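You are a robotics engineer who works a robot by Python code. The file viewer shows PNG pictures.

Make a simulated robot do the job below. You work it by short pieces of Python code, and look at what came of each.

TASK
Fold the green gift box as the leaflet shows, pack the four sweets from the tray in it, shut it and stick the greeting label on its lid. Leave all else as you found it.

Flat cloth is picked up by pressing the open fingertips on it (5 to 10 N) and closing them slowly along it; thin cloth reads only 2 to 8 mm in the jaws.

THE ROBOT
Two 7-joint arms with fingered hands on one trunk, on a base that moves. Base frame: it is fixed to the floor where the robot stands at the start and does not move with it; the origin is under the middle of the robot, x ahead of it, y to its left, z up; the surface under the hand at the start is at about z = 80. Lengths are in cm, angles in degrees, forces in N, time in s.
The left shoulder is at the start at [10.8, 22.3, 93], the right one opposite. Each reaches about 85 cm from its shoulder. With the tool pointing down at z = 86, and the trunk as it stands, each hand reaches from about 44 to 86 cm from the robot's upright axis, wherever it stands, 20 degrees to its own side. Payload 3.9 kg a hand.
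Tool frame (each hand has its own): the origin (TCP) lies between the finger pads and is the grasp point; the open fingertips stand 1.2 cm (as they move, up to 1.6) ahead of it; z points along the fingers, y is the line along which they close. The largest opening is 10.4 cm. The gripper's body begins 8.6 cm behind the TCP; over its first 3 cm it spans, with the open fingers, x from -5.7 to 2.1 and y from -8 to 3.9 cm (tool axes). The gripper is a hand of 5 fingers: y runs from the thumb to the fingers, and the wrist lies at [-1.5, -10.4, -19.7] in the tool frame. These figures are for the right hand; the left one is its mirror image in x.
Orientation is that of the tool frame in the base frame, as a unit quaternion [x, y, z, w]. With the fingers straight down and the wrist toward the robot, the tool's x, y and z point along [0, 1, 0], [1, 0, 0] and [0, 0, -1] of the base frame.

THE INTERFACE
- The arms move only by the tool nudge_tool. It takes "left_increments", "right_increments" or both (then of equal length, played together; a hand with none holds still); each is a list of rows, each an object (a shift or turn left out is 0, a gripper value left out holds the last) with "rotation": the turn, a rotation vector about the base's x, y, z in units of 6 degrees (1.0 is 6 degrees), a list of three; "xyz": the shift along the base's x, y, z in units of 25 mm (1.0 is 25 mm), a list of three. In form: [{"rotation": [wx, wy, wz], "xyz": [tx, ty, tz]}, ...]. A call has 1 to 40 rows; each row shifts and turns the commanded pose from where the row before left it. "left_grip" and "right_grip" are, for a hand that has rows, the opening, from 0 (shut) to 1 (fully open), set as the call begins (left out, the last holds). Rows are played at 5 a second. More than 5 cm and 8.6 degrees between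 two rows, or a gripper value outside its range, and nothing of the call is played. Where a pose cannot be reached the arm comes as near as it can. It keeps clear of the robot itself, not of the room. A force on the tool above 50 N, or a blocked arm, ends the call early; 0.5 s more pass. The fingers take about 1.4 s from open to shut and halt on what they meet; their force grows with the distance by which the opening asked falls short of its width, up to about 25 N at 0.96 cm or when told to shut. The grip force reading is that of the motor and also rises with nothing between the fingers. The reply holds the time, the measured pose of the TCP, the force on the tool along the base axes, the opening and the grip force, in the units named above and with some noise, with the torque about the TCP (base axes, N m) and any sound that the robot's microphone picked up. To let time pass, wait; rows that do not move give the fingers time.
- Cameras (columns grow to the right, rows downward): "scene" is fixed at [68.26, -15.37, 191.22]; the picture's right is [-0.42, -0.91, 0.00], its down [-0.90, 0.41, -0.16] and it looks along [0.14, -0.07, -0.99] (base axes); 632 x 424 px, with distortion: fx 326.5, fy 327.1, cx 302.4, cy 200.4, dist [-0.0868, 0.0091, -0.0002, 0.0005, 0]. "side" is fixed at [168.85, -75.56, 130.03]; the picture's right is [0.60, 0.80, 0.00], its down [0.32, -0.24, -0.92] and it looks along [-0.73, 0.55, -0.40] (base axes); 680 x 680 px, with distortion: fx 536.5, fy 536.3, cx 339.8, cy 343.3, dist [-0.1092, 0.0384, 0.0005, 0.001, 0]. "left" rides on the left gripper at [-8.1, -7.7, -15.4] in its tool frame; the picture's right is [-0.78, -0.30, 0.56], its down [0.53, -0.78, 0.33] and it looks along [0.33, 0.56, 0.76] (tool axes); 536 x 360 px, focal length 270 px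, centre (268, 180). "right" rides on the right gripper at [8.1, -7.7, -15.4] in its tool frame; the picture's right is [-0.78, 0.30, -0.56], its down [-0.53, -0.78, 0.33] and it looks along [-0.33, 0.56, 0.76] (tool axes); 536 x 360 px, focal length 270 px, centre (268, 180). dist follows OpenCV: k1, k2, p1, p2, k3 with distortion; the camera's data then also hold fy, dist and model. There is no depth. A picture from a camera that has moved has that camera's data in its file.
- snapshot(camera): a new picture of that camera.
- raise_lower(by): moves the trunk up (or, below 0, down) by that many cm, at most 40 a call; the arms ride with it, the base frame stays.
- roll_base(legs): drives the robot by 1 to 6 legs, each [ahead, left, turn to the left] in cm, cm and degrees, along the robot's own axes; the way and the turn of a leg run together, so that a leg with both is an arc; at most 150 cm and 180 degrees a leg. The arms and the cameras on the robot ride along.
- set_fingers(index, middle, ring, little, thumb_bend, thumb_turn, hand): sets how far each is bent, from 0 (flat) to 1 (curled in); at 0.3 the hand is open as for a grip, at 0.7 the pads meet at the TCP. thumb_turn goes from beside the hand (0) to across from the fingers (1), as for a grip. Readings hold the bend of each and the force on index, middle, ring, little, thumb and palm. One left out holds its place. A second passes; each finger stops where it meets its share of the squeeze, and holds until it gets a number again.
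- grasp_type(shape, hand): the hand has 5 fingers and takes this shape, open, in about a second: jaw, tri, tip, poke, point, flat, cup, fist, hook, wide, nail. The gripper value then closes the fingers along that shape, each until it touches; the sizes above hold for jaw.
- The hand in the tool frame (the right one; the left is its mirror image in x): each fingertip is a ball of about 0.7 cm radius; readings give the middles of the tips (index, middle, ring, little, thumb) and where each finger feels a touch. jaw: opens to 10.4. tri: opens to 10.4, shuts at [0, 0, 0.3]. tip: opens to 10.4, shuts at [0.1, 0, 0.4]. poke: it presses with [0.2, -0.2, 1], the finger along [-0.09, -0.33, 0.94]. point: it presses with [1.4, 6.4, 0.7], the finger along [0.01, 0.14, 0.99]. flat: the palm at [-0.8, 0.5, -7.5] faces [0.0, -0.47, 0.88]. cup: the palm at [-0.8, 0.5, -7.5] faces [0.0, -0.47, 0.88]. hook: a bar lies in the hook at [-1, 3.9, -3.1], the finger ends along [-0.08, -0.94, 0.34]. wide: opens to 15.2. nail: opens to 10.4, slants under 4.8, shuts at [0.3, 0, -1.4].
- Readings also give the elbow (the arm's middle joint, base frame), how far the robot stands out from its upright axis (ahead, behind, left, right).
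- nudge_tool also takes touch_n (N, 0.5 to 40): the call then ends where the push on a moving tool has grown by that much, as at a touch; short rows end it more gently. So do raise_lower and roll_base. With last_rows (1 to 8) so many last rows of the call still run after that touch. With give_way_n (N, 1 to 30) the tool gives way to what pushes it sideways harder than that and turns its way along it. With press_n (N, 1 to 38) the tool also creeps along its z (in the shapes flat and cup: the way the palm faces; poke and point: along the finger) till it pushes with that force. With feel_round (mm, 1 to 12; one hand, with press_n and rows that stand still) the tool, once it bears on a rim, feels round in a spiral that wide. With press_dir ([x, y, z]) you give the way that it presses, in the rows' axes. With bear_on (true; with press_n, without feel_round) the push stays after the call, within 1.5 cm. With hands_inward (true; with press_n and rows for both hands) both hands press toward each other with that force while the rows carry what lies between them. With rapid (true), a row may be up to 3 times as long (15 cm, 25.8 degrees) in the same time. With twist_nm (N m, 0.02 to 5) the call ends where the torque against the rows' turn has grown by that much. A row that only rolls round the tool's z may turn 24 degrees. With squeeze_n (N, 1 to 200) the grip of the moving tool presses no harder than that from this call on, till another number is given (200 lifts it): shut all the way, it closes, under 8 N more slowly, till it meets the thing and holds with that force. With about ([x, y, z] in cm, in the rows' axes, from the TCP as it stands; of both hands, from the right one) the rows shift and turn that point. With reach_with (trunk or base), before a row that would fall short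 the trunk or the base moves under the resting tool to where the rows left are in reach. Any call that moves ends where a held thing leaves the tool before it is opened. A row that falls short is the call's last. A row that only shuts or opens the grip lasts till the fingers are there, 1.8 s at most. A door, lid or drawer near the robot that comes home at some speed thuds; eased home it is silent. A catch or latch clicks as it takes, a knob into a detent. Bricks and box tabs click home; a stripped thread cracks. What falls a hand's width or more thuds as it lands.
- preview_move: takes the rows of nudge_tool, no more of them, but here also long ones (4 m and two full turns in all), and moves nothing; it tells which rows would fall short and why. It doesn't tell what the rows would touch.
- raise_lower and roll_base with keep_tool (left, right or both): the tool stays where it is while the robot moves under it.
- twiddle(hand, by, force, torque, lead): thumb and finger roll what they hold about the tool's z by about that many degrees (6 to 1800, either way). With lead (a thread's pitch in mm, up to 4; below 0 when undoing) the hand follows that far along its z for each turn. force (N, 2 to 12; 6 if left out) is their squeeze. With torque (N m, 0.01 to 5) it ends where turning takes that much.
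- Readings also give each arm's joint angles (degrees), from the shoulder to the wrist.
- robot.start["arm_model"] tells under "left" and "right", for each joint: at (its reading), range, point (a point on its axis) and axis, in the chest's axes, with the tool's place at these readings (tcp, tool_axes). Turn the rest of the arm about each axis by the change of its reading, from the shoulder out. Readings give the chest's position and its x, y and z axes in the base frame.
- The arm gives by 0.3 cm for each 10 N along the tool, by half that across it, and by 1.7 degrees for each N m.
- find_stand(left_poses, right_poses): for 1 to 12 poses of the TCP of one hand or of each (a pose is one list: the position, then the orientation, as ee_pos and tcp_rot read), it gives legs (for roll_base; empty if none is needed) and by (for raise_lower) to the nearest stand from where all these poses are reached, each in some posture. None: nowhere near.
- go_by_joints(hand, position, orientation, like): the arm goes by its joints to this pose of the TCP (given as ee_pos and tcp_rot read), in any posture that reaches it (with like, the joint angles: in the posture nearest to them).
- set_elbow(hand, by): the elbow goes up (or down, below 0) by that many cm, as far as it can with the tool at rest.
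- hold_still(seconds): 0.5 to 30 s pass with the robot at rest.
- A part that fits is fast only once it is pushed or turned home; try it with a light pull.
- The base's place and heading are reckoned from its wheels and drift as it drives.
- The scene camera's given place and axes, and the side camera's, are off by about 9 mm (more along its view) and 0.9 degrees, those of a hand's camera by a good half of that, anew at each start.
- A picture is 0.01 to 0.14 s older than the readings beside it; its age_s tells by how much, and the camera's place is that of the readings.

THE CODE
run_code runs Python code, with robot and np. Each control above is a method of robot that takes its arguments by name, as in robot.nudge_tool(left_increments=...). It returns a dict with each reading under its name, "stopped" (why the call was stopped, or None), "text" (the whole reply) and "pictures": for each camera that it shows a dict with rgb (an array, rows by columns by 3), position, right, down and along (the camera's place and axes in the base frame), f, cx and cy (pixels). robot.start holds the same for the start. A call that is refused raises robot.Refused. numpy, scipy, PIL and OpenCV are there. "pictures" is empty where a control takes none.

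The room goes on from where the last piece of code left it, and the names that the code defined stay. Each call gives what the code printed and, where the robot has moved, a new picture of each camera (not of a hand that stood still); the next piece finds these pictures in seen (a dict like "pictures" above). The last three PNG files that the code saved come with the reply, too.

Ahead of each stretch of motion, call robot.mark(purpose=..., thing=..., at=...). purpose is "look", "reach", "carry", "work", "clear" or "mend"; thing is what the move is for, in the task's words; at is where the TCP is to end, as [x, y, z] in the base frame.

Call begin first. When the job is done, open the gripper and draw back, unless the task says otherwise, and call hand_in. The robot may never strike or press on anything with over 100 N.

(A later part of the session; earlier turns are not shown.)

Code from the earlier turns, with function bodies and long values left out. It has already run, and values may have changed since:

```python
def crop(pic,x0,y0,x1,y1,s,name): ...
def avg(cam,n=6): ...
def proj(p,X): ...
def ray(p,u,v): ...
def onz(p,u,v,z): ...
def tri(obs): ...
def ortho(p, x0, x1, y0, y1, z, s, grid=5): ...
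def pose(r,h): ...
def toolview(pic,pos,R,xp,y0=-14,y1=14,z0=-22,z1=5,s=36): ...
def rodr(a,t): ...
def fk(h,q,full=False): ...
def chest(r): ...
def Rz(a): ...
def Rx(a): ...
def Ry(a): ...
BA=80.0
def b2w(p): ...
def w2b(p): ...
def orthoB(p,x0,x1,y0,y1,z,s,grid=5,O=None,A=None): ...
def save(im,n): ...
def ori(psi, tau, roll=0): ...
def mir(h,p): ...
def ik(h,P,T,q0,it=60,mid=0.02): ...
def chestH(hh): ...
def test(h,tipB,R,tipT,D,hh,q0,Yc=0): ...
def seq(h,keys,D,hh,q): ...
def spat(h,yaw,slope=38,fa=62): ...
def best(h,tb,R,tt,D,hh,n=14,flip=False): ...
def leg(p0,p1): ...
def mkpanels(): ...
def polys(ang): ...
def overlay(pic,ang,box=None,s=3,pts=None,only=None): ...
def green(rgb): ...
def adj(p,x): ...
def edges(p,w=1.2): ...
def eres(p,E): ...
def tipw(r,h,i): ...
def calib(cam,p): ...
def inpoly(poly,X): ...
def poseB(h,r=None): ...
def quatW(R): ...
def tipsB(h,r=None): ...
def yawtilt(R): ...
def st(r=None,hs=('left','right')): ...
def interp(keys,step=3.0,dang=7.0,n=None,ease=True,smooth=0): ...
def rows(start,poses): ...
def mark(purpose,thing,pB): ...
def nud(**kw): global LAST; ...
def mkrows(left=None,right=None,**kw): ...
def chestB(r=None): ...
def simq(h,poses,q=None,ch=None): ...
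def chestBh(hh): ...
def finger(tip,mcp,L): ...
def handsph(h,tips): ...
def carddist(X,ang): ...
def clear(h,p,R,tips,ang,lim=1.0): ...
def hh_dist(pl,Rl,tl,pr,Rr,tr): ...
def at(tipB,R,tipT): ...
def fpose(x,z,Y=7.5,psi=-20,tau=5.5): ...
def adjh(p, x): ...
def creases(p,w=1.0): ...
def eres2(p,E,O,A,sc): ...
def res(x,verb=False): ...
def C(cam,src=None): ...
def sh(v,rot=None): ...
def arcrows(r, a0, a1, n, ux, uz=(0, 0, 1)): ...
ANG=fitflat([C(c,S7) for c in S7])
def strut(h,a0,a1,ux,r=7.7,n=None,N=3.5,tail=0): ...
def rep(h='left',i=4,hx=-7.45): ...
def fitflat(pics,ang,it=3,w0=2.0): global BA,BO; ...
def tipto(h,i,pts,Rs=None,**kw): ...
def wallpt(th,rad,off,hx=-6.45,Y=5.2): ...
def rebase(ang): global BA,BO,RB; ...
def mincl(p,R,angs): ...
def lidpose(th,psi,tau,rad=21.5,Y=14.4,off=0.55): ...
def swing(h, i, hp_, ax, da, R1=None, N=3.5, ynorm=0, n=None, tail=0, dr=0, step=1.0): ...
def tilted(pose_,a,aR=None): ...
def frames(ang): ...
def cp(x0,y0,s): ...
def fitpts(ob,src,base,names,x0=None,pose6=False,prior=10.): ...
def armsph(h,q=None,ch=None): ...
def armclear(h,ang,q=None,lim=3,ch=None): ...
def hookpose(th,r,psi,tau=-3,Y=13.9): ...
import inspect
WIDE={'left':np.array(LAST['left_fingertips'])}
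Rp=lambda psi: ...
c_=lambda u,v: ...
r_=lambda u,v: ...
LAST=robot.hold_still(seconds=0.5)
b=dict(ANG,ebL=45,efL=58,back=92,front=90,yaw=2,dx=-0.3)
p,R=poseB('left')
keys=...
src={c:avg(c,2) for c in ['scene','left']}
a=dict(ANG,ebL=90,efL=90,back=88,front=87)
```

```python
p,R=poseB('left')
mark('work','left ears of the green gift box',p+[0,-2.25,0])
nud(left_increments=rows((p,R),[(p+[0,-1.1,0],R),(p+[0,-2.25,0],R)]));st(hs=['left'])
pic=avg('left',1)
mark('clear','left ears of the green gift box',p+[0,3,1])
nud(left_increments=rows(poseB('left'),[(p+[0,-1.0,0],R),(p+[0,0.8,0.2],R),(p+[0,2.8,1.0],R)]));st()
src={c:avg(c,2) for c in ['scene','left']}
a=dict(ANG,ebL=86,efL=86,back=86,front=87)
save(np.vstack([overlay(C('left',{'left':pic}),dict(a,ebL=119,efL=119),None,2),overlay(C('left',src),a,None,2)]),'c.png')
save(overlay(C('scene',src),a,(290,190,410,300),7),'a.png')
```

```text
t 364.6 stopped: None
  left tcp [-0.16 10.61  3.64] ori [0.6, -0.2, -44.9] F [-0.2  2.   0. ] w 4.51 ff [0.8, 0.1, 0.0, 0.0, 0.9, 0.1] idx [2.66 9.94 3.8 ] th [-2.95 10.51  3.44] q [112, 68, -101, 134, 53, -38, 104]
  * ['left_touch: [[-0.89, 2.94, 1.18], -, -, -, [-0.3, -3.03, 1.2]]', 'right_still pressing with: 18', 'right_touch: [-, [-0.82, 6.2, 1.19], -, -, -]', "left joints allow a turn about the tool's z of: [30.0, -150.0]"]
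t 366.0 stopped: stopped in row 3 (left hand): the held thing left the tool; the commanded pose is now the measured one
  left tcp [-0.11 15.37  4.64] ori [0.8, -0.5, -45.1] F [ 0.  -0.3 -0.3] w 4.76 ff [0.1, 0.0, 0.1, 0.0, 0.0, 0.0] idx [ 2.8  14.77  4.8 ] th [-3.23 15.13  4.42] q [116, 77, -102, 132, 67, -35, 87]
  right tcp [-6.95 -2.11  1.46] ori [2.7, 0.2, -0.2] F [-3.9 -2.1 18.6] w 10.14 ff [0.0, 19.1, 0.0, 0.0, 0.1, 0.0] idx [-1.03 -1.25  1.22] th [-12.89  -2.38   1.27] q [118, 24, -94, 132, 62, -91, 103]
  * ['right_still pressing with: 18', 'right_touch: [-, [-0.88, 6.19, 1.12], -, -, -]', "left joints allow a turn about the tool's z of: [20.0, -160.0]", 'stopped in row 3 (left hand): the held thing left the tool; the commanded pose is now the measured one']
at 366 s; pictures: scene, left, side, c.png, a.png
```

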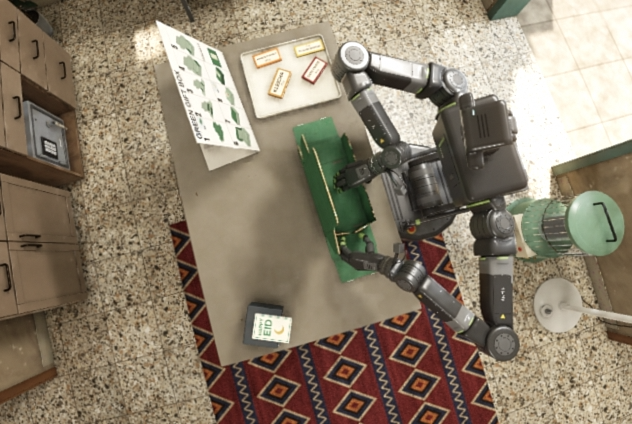

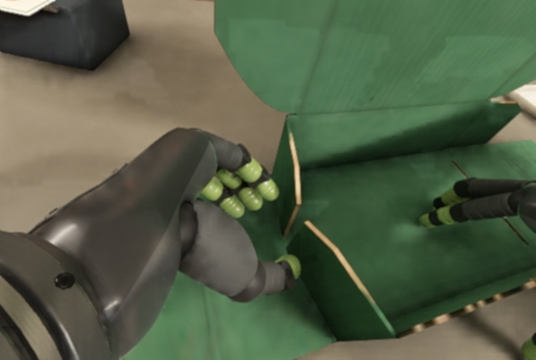

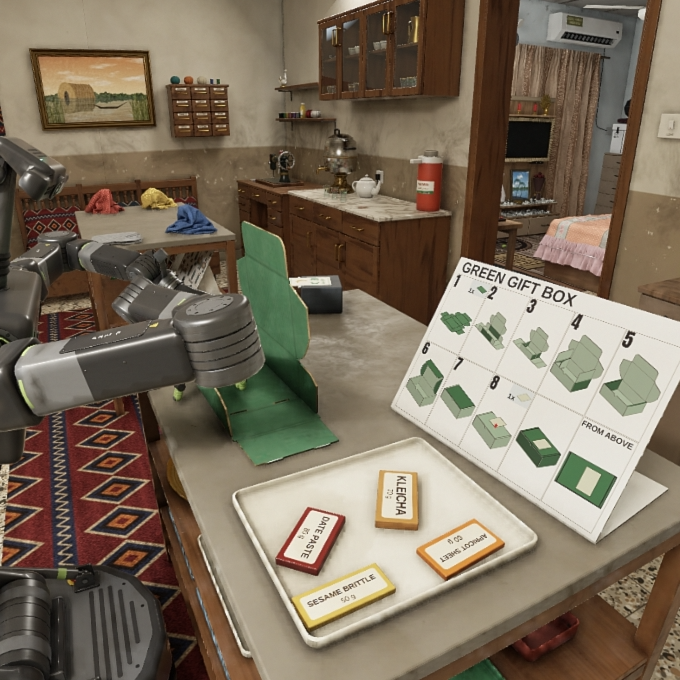

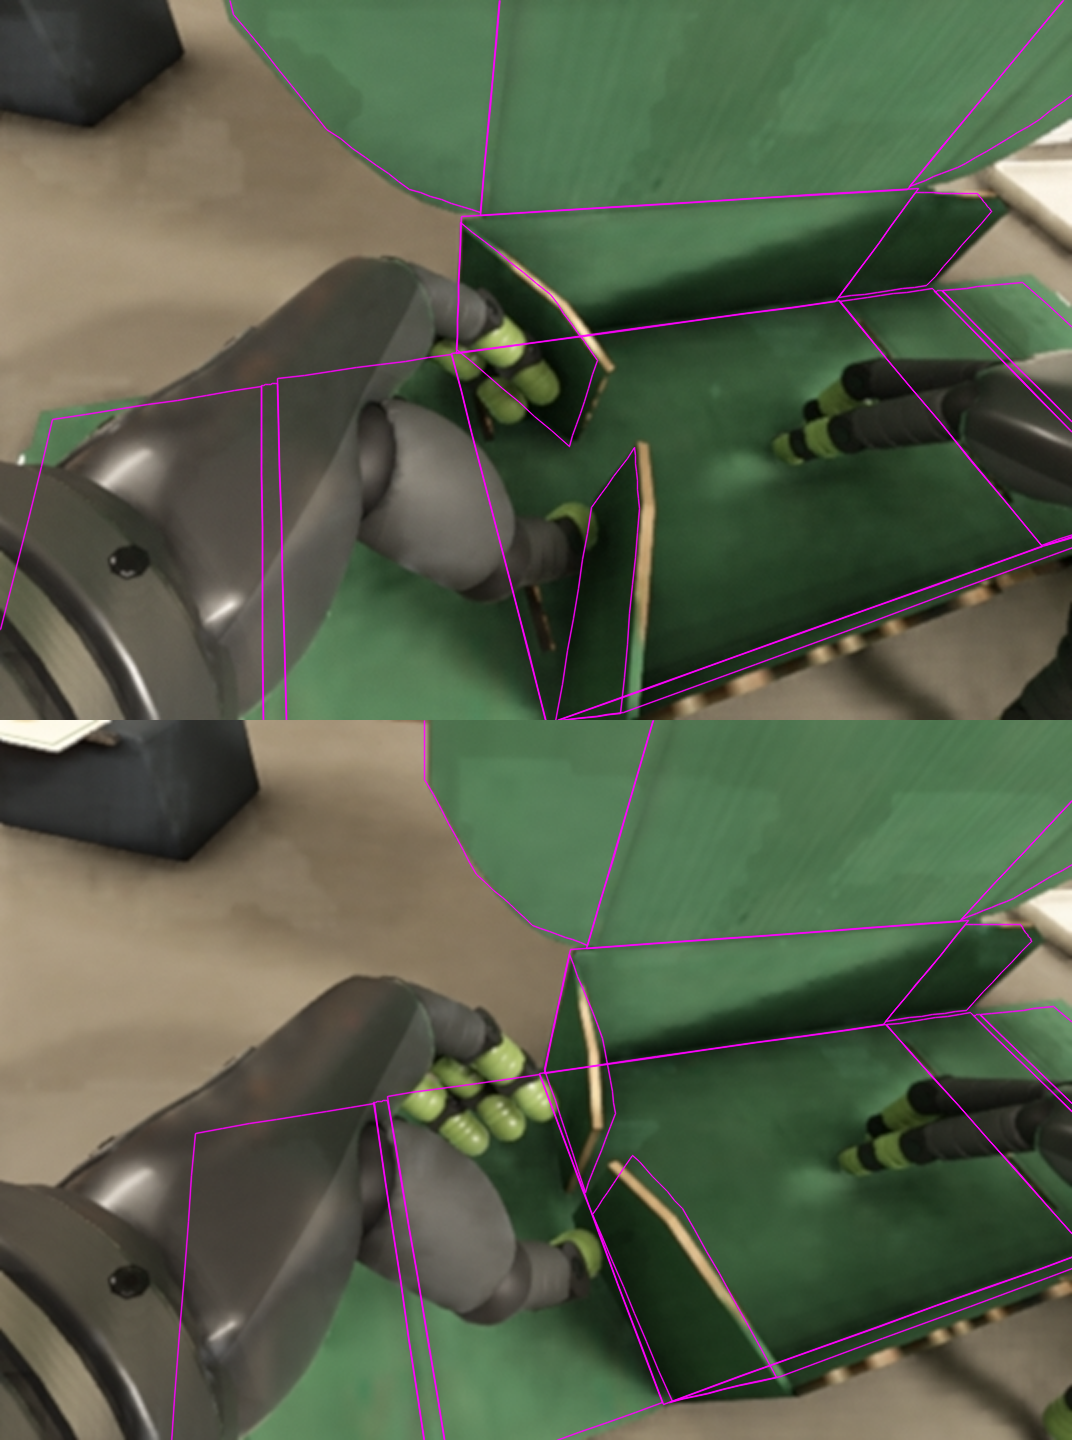

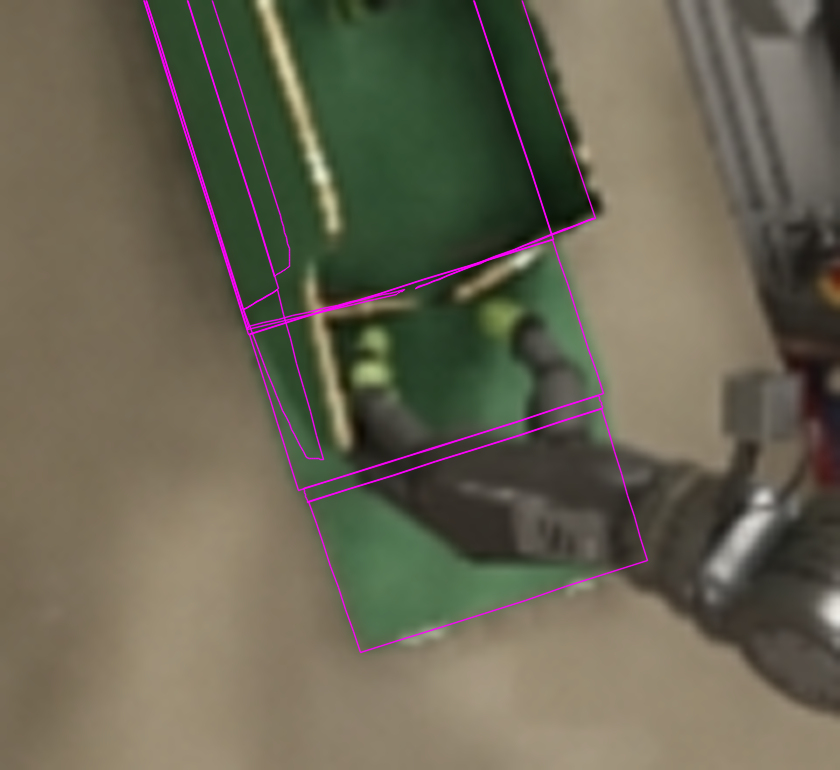

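```python
ANG.update(ebL=80,efL=80,front=84,back=86,lid=8.5)
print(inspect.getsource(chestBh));print(LAST['trunk travel left (down, up)'],chestB()[0],w2b(np.r_[LAST['robot x, y, heading'][:2],80]),LAST['robot x, y, heading'][2]-BA)
sc=C('scene',src)
tray=[w2b(onz(sc,uv,82.0)) for uv in [(257,118),(344,100),(326,36),(241,50)]];print(np.round(tray,1))
FLAT=np.array([[1.2,10.4,-2.6],[-1.0,10.7,-2.2],[-3.2,10.3,-2.6],[-5.3,8.6,-4.2],[4.2,-1,-7.5]])
def test(h,poses,hh,q0):
    ch=chestBh(hh);out=[];q=q0
    for nm,(p,R) in poses:
        qs=simq(h,[(p,R)]*2,q,ch)[-1];q=qs[0];S,N,pts=armsph(h,q,ch)
        print('   ',nm,qs,'elbow',np.round(pts[3],0),'low',np.round((S[:,2]-S[:,3]).min(),1))
for hh in [3,12,20]:
  for psi in [90,65]:
    print('hh',hh,'psi',psi)
    test('right',[('ear0',(np.array([0,-18,3.]),ori(10,0,45))),('ear1',(np.array([0,-10.6,3.6]),ori(0,0,45))),('under',at([0,-24.5,1.2],ori(psi,5),FLAT[1])),('up',at([0,-13,13],ori(psi,5),FLAT[1])),('roll1',(np.array([-1,-12,6.5]),ori(psi,15))),('roll2',(np.array([-1,-12,3]),ori(psi,0)))],hh,LAST['right_joint angles'])
  test('left',[('pinch',(np.array([-8,4,3.]),ori(0,0))),('pinch-15',(np.array([-8,4,3.]),ori(-10,0)))],hh,LAST['left_joint angles'])
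```

```text
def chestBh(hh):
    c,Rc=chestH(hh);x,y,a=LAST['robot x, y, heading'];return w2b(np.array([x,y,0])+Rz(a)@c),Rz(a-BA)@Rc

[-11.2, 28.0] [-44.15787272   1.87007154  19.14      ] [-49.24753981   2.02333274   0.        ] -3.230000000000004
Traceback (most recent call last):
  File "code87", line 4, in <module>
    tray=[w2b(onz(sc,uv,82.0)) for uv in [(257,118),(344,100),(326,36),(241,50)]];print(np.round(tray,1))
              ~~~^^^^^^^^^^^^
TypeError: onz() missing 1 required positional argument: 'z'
at 366 s; pictures: none, as the robot has not moved
```

```python
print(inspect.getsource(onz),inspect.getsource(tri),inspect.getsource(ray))
tray=[w2b(onz(sc,*uv,82.0)) for uv in [(257,118),(344,100),(326,36),(241,50)]];print(np.round(tray,1))
FLAT=np.array([[1.2,10.4,-2.6],[-1.0,10.7,-2.2],[-3.2,10.3,-2.6],[-5.3,8.6,-4.2],[4.2,-1,-7.5]])
def test(h,poses,hh,q0):
    ch=chestBh(hh);out=[];q=q0
    for nm,(p,R) in poses:
        qs=simq(h,[(p,R)]*2,q,ch)[-1];q=qs[0];S,N,pts=armsph(h,q,ch)
        print('   ',nm,qs,'elbow',np.round(pts[3],0),'low',np.round((S[:,2]-S[:,3]).min(),1))
for hh in [3,12,20]:
  for psi in [90,65]:
    print('hh',hh,'psi',psi)
    test('right',[('ear0',(np.array([0,-18,3.]),ori(10,0,45))),('ear1',(np.array([0,-10.6,3.6]),ori(0,0,45))),('under',at([0,-24.5,1.2],ori(psi,5),FLAT[1])),('up',at([0,-13,13],ori(psi,5),FLAT[1])),('roll1',(np.array([-1,-12,6.5]),ori(psi,15))),('roll2',(np.array([-1,-12,3]),ori(psi,0)))],hh,LAST['right_joint angles'])
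  test('left',[('pinch',(np.array([-8,4,3.]),ori(0,0))),('pinch-15',(np.array([-8,4,3.]),ori(-10,0)))],hh,LAST['left_joint angles'])
```

```text
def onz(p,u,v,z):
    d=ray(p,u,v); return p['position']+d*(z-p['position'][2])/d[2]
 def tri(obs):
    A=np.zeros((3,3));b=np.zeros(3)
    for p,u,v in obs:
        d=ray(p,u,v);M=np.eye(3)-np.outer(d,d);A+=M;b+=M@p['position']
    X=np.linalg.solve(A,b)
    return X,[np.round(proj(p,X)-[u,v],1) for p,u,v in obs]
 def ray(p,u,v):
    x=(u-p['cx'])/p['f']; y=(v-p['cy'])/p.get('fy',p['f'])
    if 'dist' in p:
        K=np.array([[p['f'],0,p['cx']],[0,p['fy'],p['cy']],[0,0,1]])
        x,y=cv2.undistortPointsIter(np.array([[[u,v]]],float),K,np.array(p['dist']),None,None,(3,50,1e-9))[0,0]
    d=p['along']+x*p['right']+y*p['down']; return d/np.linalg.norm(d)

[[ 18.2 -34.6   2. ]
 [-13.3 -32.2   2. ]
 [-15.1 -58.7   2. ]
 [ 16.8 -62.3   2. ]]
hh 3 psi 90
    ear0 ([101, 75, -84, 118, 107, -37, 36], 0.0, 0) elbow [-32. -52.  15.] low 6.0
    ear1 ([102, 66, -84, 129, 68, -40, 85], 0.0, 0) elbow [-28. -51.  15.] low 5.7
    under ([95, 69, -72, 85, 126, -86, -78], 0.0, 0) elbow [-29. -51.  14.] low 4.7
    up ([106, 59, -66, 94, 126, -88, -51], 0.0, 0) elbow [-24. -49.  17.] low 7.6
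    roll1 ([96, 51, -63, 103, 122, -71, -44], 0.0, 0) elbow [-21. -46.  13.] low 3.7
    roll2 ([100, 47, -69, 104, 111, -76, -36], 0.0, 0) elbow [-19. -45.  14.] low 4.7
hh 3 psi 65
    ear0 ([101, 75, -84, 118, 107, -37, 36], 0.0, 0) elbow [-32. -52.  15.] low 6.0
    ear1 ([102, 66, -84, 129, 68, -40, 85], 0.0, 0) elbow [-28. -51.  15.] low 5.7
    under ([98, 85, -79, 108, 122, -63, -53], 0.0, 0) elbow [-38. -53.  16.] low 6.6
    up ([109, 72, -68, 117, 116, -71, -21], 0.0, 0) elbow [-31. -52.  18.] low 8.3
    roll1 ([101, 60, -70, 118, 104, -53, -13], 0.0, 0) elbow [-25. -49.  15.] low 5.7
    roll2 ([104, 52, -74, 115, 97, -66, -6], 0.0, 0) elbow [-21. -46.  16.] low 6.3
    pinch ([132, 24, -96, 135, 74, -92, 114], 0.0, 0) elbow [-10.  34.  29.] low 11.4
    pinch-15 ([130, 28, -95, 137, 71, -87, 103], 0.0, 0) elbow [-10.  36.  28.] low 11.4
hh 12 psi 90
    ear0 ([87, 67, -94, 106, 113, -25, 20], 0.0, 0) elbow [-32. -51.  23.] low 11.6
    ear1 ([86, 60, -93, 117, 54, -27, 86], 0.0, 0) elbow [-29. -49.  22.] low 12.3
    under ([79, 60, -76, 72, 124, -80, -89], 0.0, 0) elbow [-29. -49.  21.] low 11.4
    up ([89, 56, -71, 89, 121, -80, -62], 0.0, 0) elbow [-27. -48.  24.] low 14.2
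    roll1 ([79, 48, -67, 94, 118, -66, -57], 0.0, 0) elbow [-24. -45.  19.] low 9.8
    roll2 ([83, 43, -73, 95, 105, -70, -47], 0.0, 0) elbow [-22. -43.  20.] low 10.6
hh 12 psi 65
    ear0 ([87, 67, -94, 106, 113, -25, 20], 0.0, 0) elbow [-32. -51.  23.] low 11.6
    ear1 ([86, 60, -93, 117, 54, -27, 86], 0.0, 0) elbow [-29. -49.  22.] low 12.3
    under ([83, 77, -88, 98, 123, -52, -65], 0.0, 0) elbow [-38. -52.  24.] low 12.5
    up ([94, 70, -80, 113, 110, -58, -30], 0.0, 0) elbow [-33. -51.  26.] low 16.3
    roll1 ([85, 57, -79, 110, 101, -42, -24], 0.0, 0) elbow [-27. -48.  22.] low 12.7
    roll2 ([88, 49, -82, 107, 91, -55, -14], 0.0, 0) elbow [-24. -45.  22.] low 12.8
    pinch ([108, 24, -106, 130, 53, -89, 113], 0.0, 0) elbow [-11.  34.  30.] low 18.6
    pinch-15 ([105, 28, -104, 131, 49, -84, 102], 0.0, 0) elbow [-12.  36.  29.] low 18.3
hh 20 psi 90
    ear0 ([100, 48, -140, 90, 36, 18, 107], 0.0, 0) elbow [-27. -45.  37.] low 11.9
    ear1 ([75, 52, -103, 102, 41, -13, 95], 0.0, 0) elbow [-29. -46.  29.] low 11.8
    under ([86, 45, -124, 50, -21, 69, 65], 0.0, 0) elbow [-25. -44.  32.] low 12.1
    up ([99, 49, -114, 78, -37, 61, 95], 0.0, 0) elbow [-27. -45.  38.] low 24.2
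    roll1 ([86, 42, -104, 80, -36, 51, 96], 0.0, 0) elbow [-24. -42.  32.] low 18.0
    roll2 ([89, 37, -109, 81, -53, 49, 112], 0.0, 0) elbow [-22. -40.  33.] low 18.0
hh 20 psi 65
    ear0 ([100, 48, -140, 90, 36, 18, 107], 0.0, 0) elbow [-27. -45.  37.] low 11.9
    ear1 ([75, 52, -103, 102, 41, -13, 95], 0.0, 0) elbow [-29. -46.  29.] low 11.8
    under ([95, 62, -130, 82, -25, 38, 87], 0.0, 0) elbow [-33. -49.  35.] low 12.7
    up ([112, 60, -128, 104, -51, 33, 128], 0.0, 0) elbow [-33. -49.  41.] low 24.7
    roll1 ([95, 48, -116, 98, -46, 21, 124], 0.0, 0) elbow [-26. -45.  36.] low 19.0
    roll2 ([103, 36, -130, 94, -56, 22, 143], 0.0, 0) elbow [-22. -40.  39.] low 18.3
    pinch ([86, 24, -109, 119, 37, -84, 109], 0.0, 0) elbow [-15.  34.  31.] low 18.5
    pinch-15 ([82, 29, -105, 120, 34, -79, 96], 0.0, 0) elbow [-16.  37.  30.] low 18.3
at 366 s; pictures: none, as the robot has not moved
```

```python
keys=[(np.array([-1.5,16.3,7.5]),Rp(0)),(np.array([-2.0,15.2,10.3]),Rp(0)),(np.array([-0.5,14.0,11.0]),Rp(0)),(np.array([2.35,13.85,11.0]),Rp(0))]
args,PS=mkrows(left=keys,step=1.7)
mark('mend','lid of the green gift box',keys[-1][0])
nud(**args,left_grip=1.0);st()
pic=avg('scene',1)
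keys=[(np.array([-1.0,14.3,11.0]),Rp(0)),(np.array([-6,15,9.5]),ori(0,0,-35))]
args,PS=mkrows(left=keys,step=2.2)
mark('clear','lid of the green gift box',keys[-1][0])
nud(**args);st(hs=['left'])
src={c:avg(c,3) for c in ['scene','side','left']}
a=dict(ANG,back=83,lid=6)
save(np.hstack([overlay(C('side',src),a,(190,210,360,470),4),overlay(C('scene',src),a,(280,100,410,308),5)]),'a.png')
save(overlay(C('left',src),a,None,2),'c.png')
```

```text
t 368.8 stopped: None
  left tcp [ 2.28 13.97 10.76] ori [0.3, -0.6, -45.1] F [-1.7 -0.6  0.8] w 15.11 ff [0.0, 0.6, 0.0, 0.0, 0.1, 0.0] idx [10.54 14.55 12.14] th [-6.12 15.06 11.94] q [124, 71, -98, 127, 81, -41, 83]
  right tcp [-6.97 -2.07  1.25] ori [2.7, 0.2, -0.2] F [-3.3 -2.3 18.9] w 10.08 ff [0.1, 19.3, 0.1, 0.0, 0.0, 0.0] idx [-1.05 -1.21  1.01] th [-12.91  -2.35   1.06] q [118, 24, -94, 132, 63, -92, 103]
  * ['left_touch: [-, [1.51, 9.09, -1.32], -, -, -]', 'right_still pressing with: 18', 'right_touch: [-, [-0.88, 6.18, 1.05], -, -, -]', "left joints allow a turn about the tool's z of: [20.0, -150.0]"]
t 371.1 stopped: None
  left tcp [-6.02 14.92  9.78] ori [-0.5, 0.6, -35.3] F [0.2 0.3 0.5] w 15.11 ff [0.0, 0.0, 0.0, 0.0, 0.1, 0.0] idx [ 2.23 15.22 11.33] th [-14.42  15.83  11.03] q [128, 77, -94, 143, 77, -56, 89]
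  * ['right_still pressing with: 18', 'right_touch: [-, [-0.97, 6.14, 1.09], -, -, -]', "left joints allow a turn about the tool's z of: [40.0, -140.0]"]
at 371 s; pictures: scene, left, side, a.png, c.png
```

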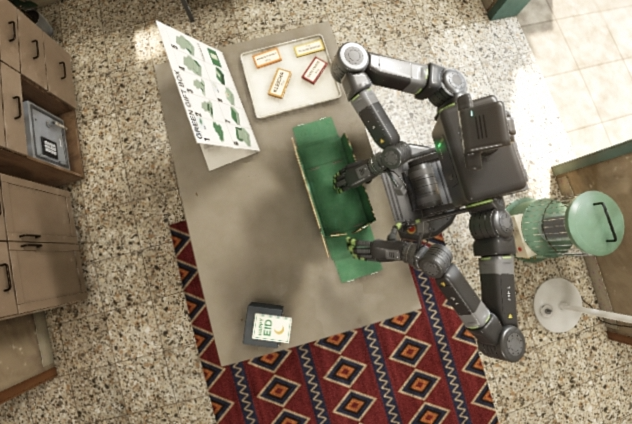

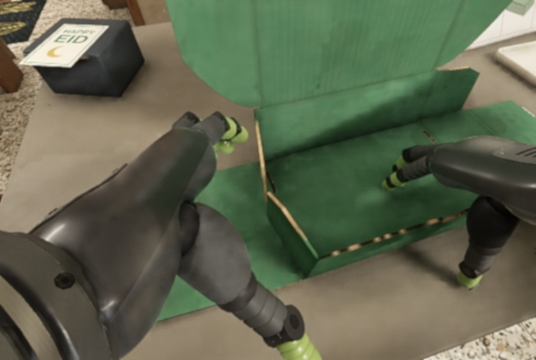

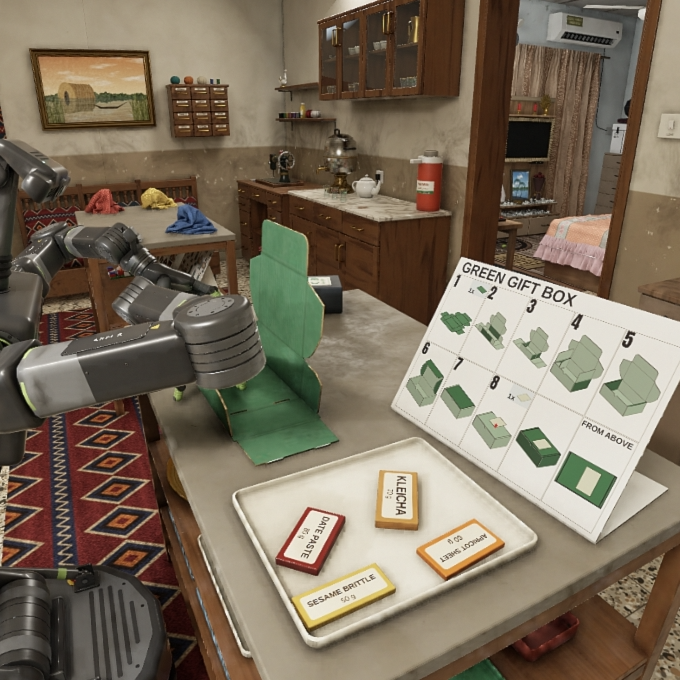

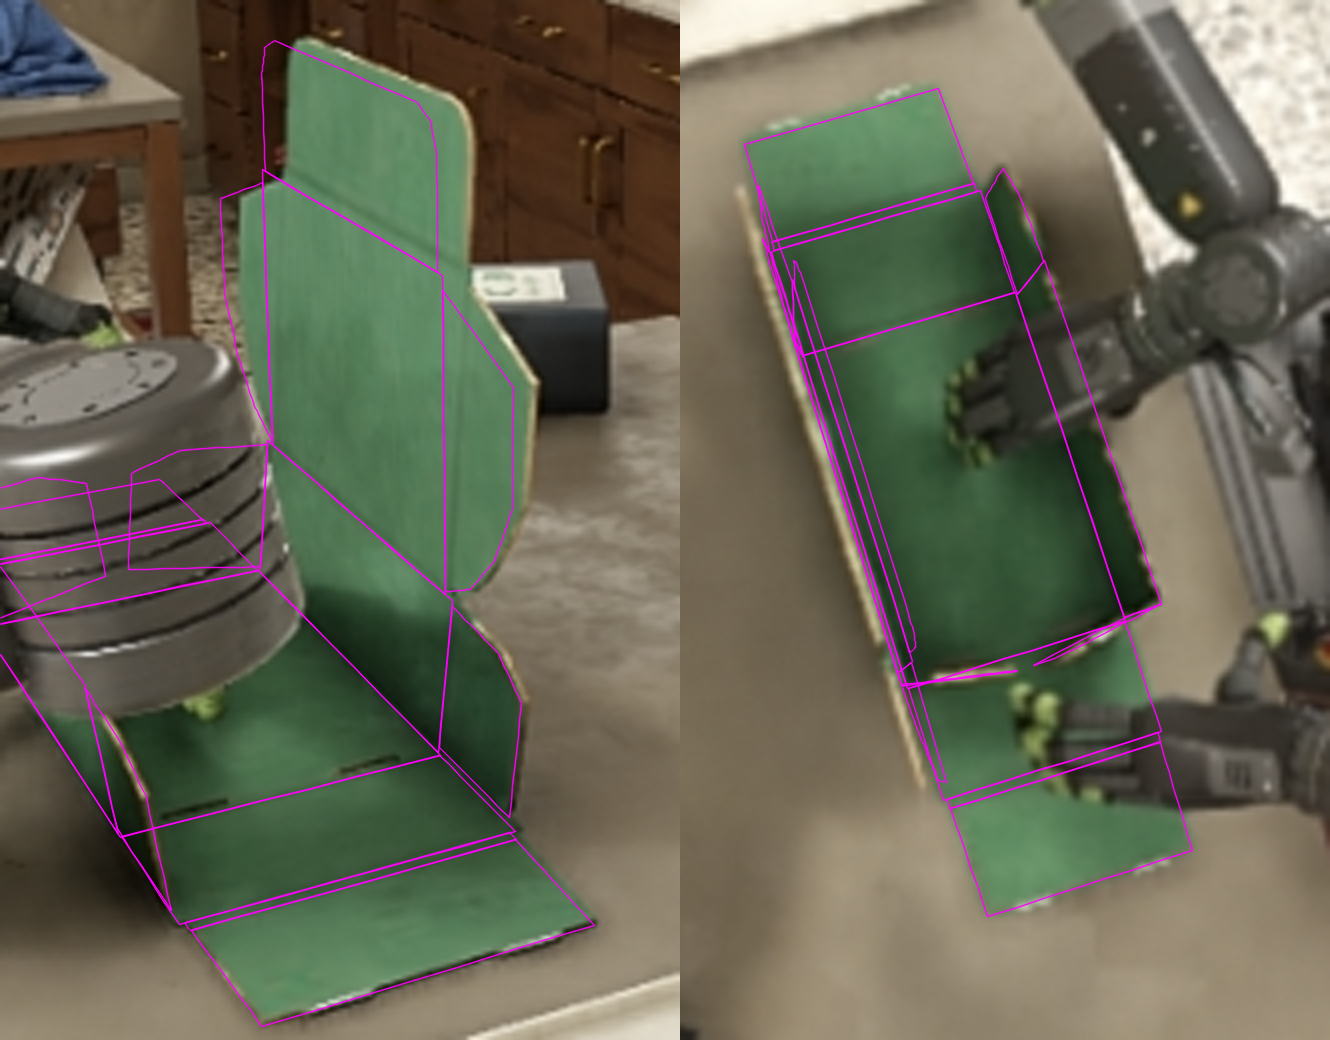

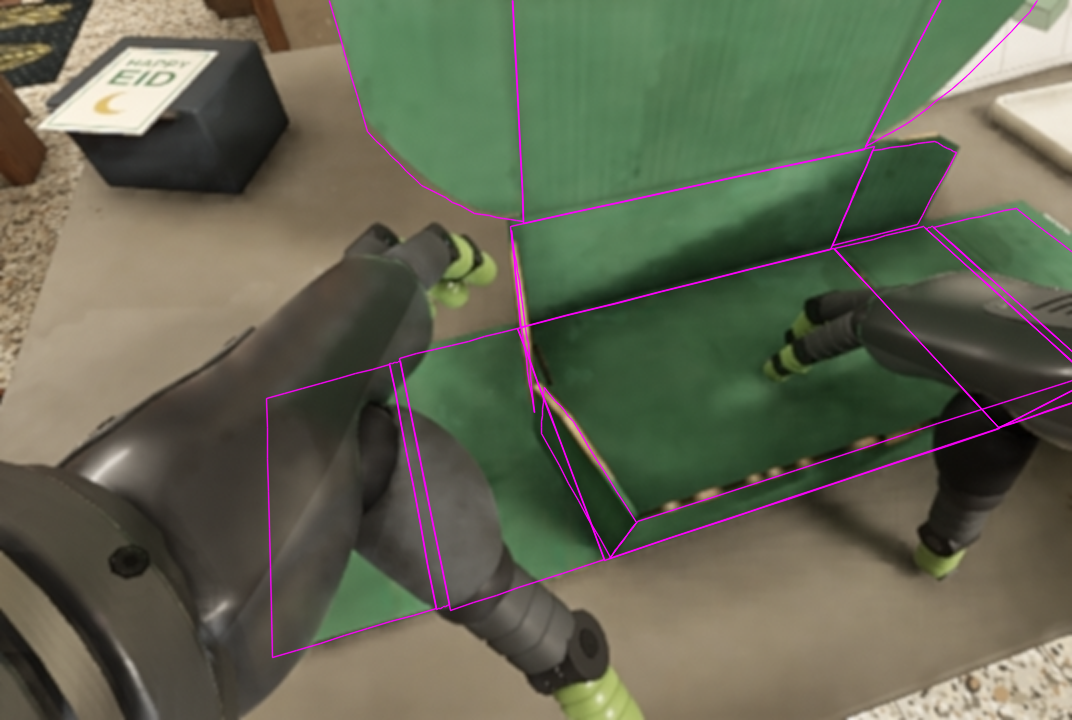

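```python
ANG.update(back=82,lid=3.5)
mark('clear','base of the green gift box',poseB('right')[0]+[0,0,9])
LAST=robot.raise_lower(by=9);st()
RpR=lambda psi:ori(psi,0,45)
kl=[(np.array([-7.5,10,15.]),ori(0,0,-12)),(np.array([-8.3,3,11.5]),ori(0,0,0)),(np.array([-8.3,1.5,8.5]),ori(0,0,0)),(np.array([-8.2,1.5,3.0]),ori(0,0,0))]
kr=[(np.array([-6.5,-10,12.]),ori(5,0,10)),(np.array([-3.5,-20,12.]),ori(10,0,30)),(np.array([0.5,-25,7.5]),RpR(14))]
args,PS=mkrows(left=kl,right=kr,step=2.5,smooth=1)
TLh=np.array([[-0.56,2.9,0.45],[1.1,2.9,0.4],[2.7,2.9,0],[4.2,3,-1.3],[0.1,-2.9,0.3]])
TR=np.array(LAST['right_fingertips'])
for (p,R),(p2,R2),q,q2 in zip(PS['left'],PS['right'],simq('left',PS['left']),simq('right',PS['right'])):
    print(np.round(p,1),q,clear('left',p,R,TLh,ANG,0.8),np.round(p2,1),q2,clear('right',p2,R2,TR,ANG,0.8),hh_dist(p,R,TLh,p2,R2,TR))
```

```text
t 372.8 stopped: None
  left tcp [-5.72 14.72 18.7 ] ori [-0.6, 0.6, -34.9] F [0.3 0.1 0.4] w 15.11 ff [0.0, 0.0, 0.0, 0.0, 0.1, 0.0] idx [ 2.53 14.99 20.26] th [-14.13  15.63  19.95] q [78, 69, -54, 136, 71, -65, 82]
  right tcp [-6.99 -2.03  9.42] ori [3.1, -2.6, -0.2] F [-0.1  1.1  0.4] w 10.17 ff [0.1, 0.0, 0.0, 0.0, 0.0, 0.0] idx [-1.1  -1.13  8.89] th [-12.94  -2.33   9.53] q [83, 23, -73, 124, 49, -104, 82]
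[-6.  13.9 18.1] ([80, 65, -56, 136, 70, -70, 84], 0.0, 0) [] [-6.9 -3.5  9.9] ([88, 28, -76, 125, 53, -99, 83], 0.0, 0) [] (10.4, 'th1', 'cam')
[-6.5 12.8 17.2] ([85, 59, -60, 137, 66, -79, 87], 0.0, 0) [] [-6.8 -5.5 10.5] ([90, 35, -76, 128, 56, -93, 82], 0.0, 0) [] (9.3, 'cam', 'cam')
[-7.  11.5 16.1] ([89, 53, -65, 137, 64, -86, 90], 0.0, 0) [] [-6.6 -7.8 11.3] ([91, 42, -76, 130, 58, -87, 80], 0.0, 0) [] (8.2, 'cam', 'cam')
[-7.4 10.  15.1] ([94, 46, -72, 136, 62, -92, 93], 0.0, 0) [] [ -6.3 -10.1  11.8] ([90, 49, -75, 131, 60, -81, 77], 0.0, 0) [] (7.3, 'cam', 'cam')
[-7.7  8.2 14.1] ([99, 40, -78, 135, 62, -95, 97], 0.0, 0) [] [ -5.8 -12.4  12. ] ([88, 56, -73, 130, 64, -73, 71], 0.0, 0) [] (7.9, 'cam', 'cam')
[-7.9  6.2 13.1] ([102, 34, -84, 132, 61, -96, 101], 0.0, 0) [] [ -5.1 -14.7  12. ] ([85, 62, -71, 127, 69, -64, 64], 0.0, 0) [] (8.8, 'cam', 'cam')
[-8.1  4.3 12. ] ([106, 28, -90, 129, 62, -96, 104], 0.0, 0) [] [ -4.4 -17.   12. ] ([83, 67, -70, 124, 77, -57, 55], 0.0, 0) [] (10.2, 'cam', 'cam')
[-8.3  2.7 10.5] ([108, 23, -94, 127, 62, -95, 107], 0.0, 0) [] [ -3.6 -19.2  11.7] ([80, 70, -68, 119, 86, -51, 45], 0.0, 0) [] (12.3, 'cam', 'cam')
[-8.3  1.8  8.6] ([107, 21, -98, 126, 60, -93, 109], 0.0, 0) [] [ -2.6 -21.1  10.9] ([76, 72, -67, 113, 96, -47, 33], 0.0, 0) [] (15.3, 'cam', 'cam')
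[-8.3  1.5  6.4] ([106, 20, -101, 126, 57, -92, 111], 0.0, 0) [] [ -1.4 -22.7   9.6] ([72, 71, -66, 106, 106, -46, 22], 0.0, 0) [] (18.6, 'cam', 'cam')
[-8.2  1.5  4.4] ([104, 19, -103, 125, 54, -91, 112], 0.0, 0) [] [ -0.3 -24.    8.4] ([67, 69, -63, 99, 116, -47, 11], 0.0, 0) [] (21.6, 'cam', 'th3')
[-8.2  1.5  3. ] ([102, 19, -105, 125, 51, -90, 113], 0.0, 0) [] [  0.5 -25.    7.5] ([64, 68, -59, 94, 120, -49, 5], 0.0, 0) [] (22.4, 'cam', 'th3')
at 373 s; pictures: scene, right, left, side
```

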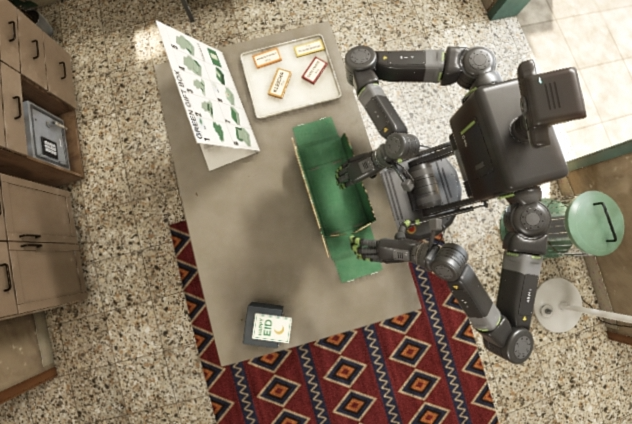

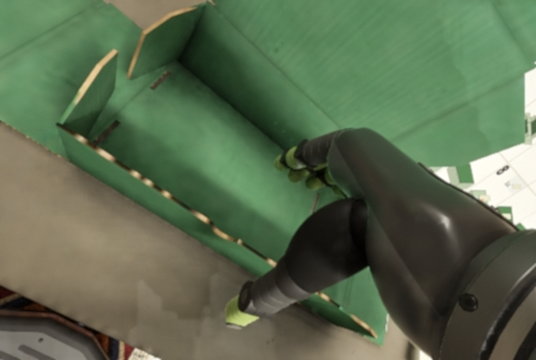

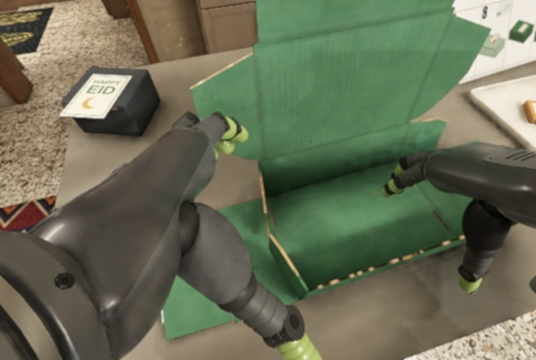

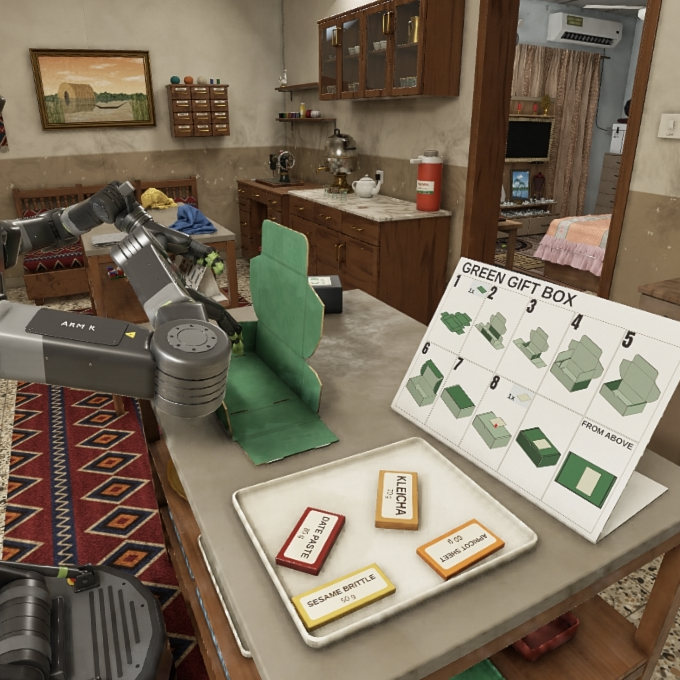

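```python
mark('reach','front wall of the green gift box (to hold it)',kl[-1][0])
nud(**args,left_grip=0.33);st()
print(w2b(LAST['left_elbow']),w2b(LAST['right_elbow']),armclear('right',ANG,lim=8),armclear('left',ANG,lim=8))
nud(left_increments=[{}],left_grip=0.0,squeeze_n=200);st(hs=['left'])
print(tipsB('left').round(2))
```

```text
t 376.5 stopped: None
  left tcp [-8.47  1.7   3.15] ori [0.3, -0.1, -0.0] F [-0.6  0.8  0.1] w 4.96 ff [0.0, 0.1, 0.1, 0.1, 0.0, 0.0] idx [-5.24  1.13  2.73] th [-11.8    1.66   2.88] q [92, 21, -97, 126, 46, -98, 107]
  right tcp [  0.33 -25.13   7.64] ori [13.9, -0.0, 45.1] F [ 0.2 -0.1  0.7] w 10.17 ff [0.1, 0.0, 0.0, 0.0, 0.0, 0.1] idx [  5.97 -23.12   7.87] th [ -5.47 -26.45   7.54] q [56, 66, -50, 94, 115, -51, 7]
  * ["left joints allow a turn about the tool's z of: [260.0, -70.0]", "right joints allow a turn about the tool's z of: [160.0, -100.0]"]
[-11.85438691  32.38456816  24.46      ] [-35.51750461 -50.16333829  19.09      ] [] []
t 378.8 stopped: None
  left tcp [-8.48  1.65  3.13] ori [0.1, -0.0, 0.1] F [ 0.3 -0.6 -0.3] w 0.08 ff [8.7, 4.9, 2.5, 0.0, 16.2, 0.1] idx [-7.86  1.06  2.82] th [-9.17  1.7   2.79] q [92, 21, -97, 126, 46, -98, 107]
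  * ['left_mean force: [-0.03, 0.07, 0.12]', 'left_touch: [[-0.68, 0.17, 0.38], [1.1, 0.18, 0.37], [2.74, -0.03, 0.07], -, [0.04, -0.24, 0.1]]', 'right_mean force: [0.15, -0.01, -0.07]', "left joints allow a turn about the tool's z of: [260.0, -70.0]"]
[[-7.86  1.06  2.82]
 [-7.89  2.78  2.75]
 [-7.96  4.4   3.17]
 [-8.08  5.97  4.35]
 [-9.17  1.7   2.79]]
at 379 s; pictures: scene, right, left, side
```

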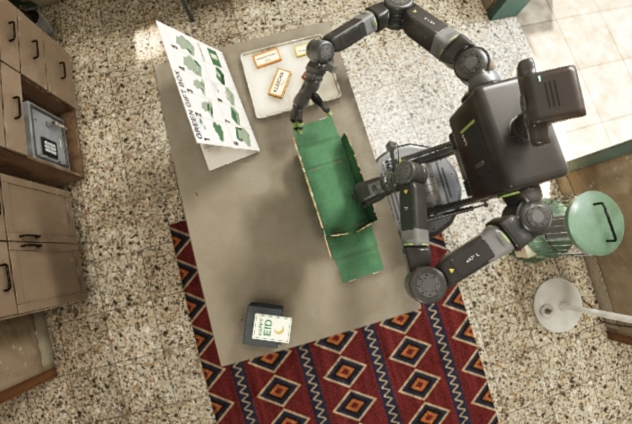

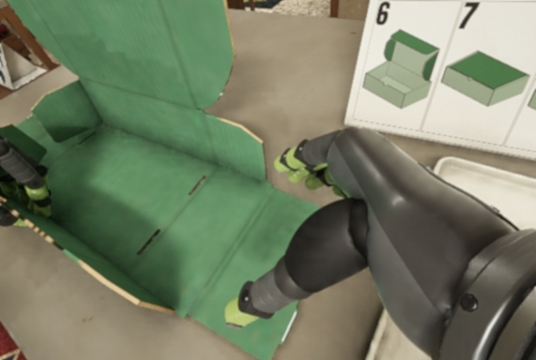

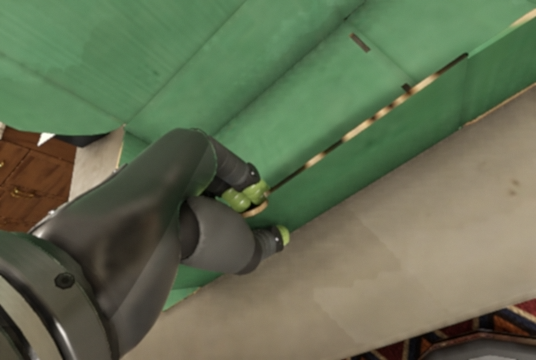

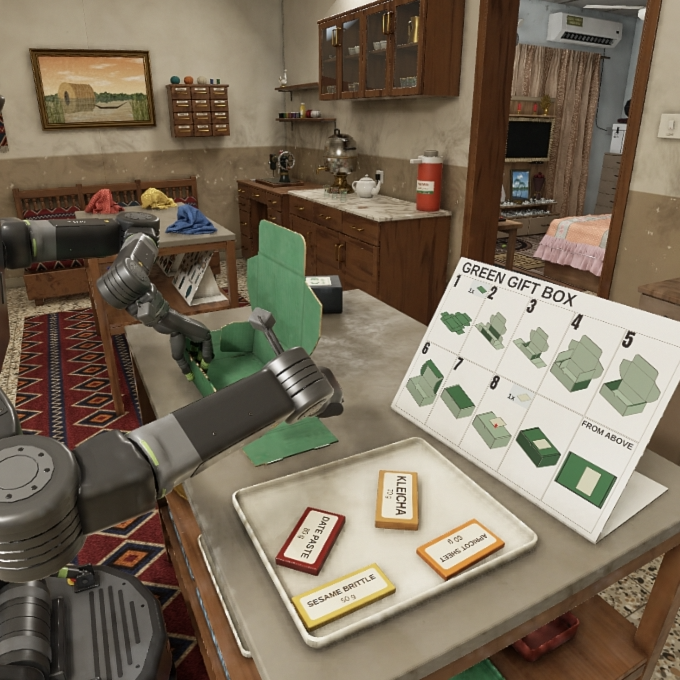

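```python
mark('work','front wall of the green gift box (to hold it)',poseB('left')[0])
nud(left_increments=[{}]*3,press_n=15,press_dir=[0,0,-1],bear_on=True)
mark('reach','right ears of the green gift box',[0,-18,2.5])
LAST=robot.grasp_type(shape='wide',hand='right');st()
WIDE['right']=np.array(LAST['right_fingertips']);print(WIDE['right'])
src={c:avg(c,3) for c in ['scene','side','left','right']}
b=dict(ANG,dx=-0.3)
fitflat([C(c,src) for c in ['scene','side','left','right']],b)
save(np.hstack([overlay(C('side',src),b,(170,210,350,470),4),overlay(C('scene',src),b,(280,100,410,308),5)]),'a.png')
save(np.vstack([overlay(C('left',src),b,None,2),overlay(C('right',src),b,None,2)]),'c.png')
```

```text
t 380.8 stopped: None
  left tcp [-8.47  1.28  2.91] ori [-0.0, 0.4, -0.2] F [-0.  -1.3 16.8] w 0.05 ff [13.2, 8.6, 4.2, 0.1, 25.8, 0.0] idx [-7.96  0.51  2.65] th [-9.11  1.18  2.54] q [92, 21, -97, 125, 45, -97, 107]
  right tcp [  0.38 -25.07   7.57] ori [14.0, 0.0, 45.0] F [0.3 0.1 0.9] w 15.0 ff [0.1, 0.0, 0.0, 0.1, 0.0, 0.0] idx [  8.49 -23.54   8.96] th [ -7.47 -27.86   8.66] q [56, 66, -50, 94, 115, -51, 7]
  * ['left_still pressing with: 15', 'left_touch: [[-0.76, 0.07, 0.24], [0.97, -0.08, 0.38], [2.79, -0.07, 0.0], -, [-0.11, -0.19, 0.21]]']
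[[ 0.64  8.24 -1.32]
 [-1.09  8.13 -1.2 ]
 [-2.76  8.16 -1.48]
 [-4.52  7.39 -3.41]
 [ 0.21 -8.29 -1.34]]
[35, 21, 19, 37] [-0.49 -0.1   0.  ] 3.74
at 381 s; pictures: scene, right, side, a.png, c.png
```

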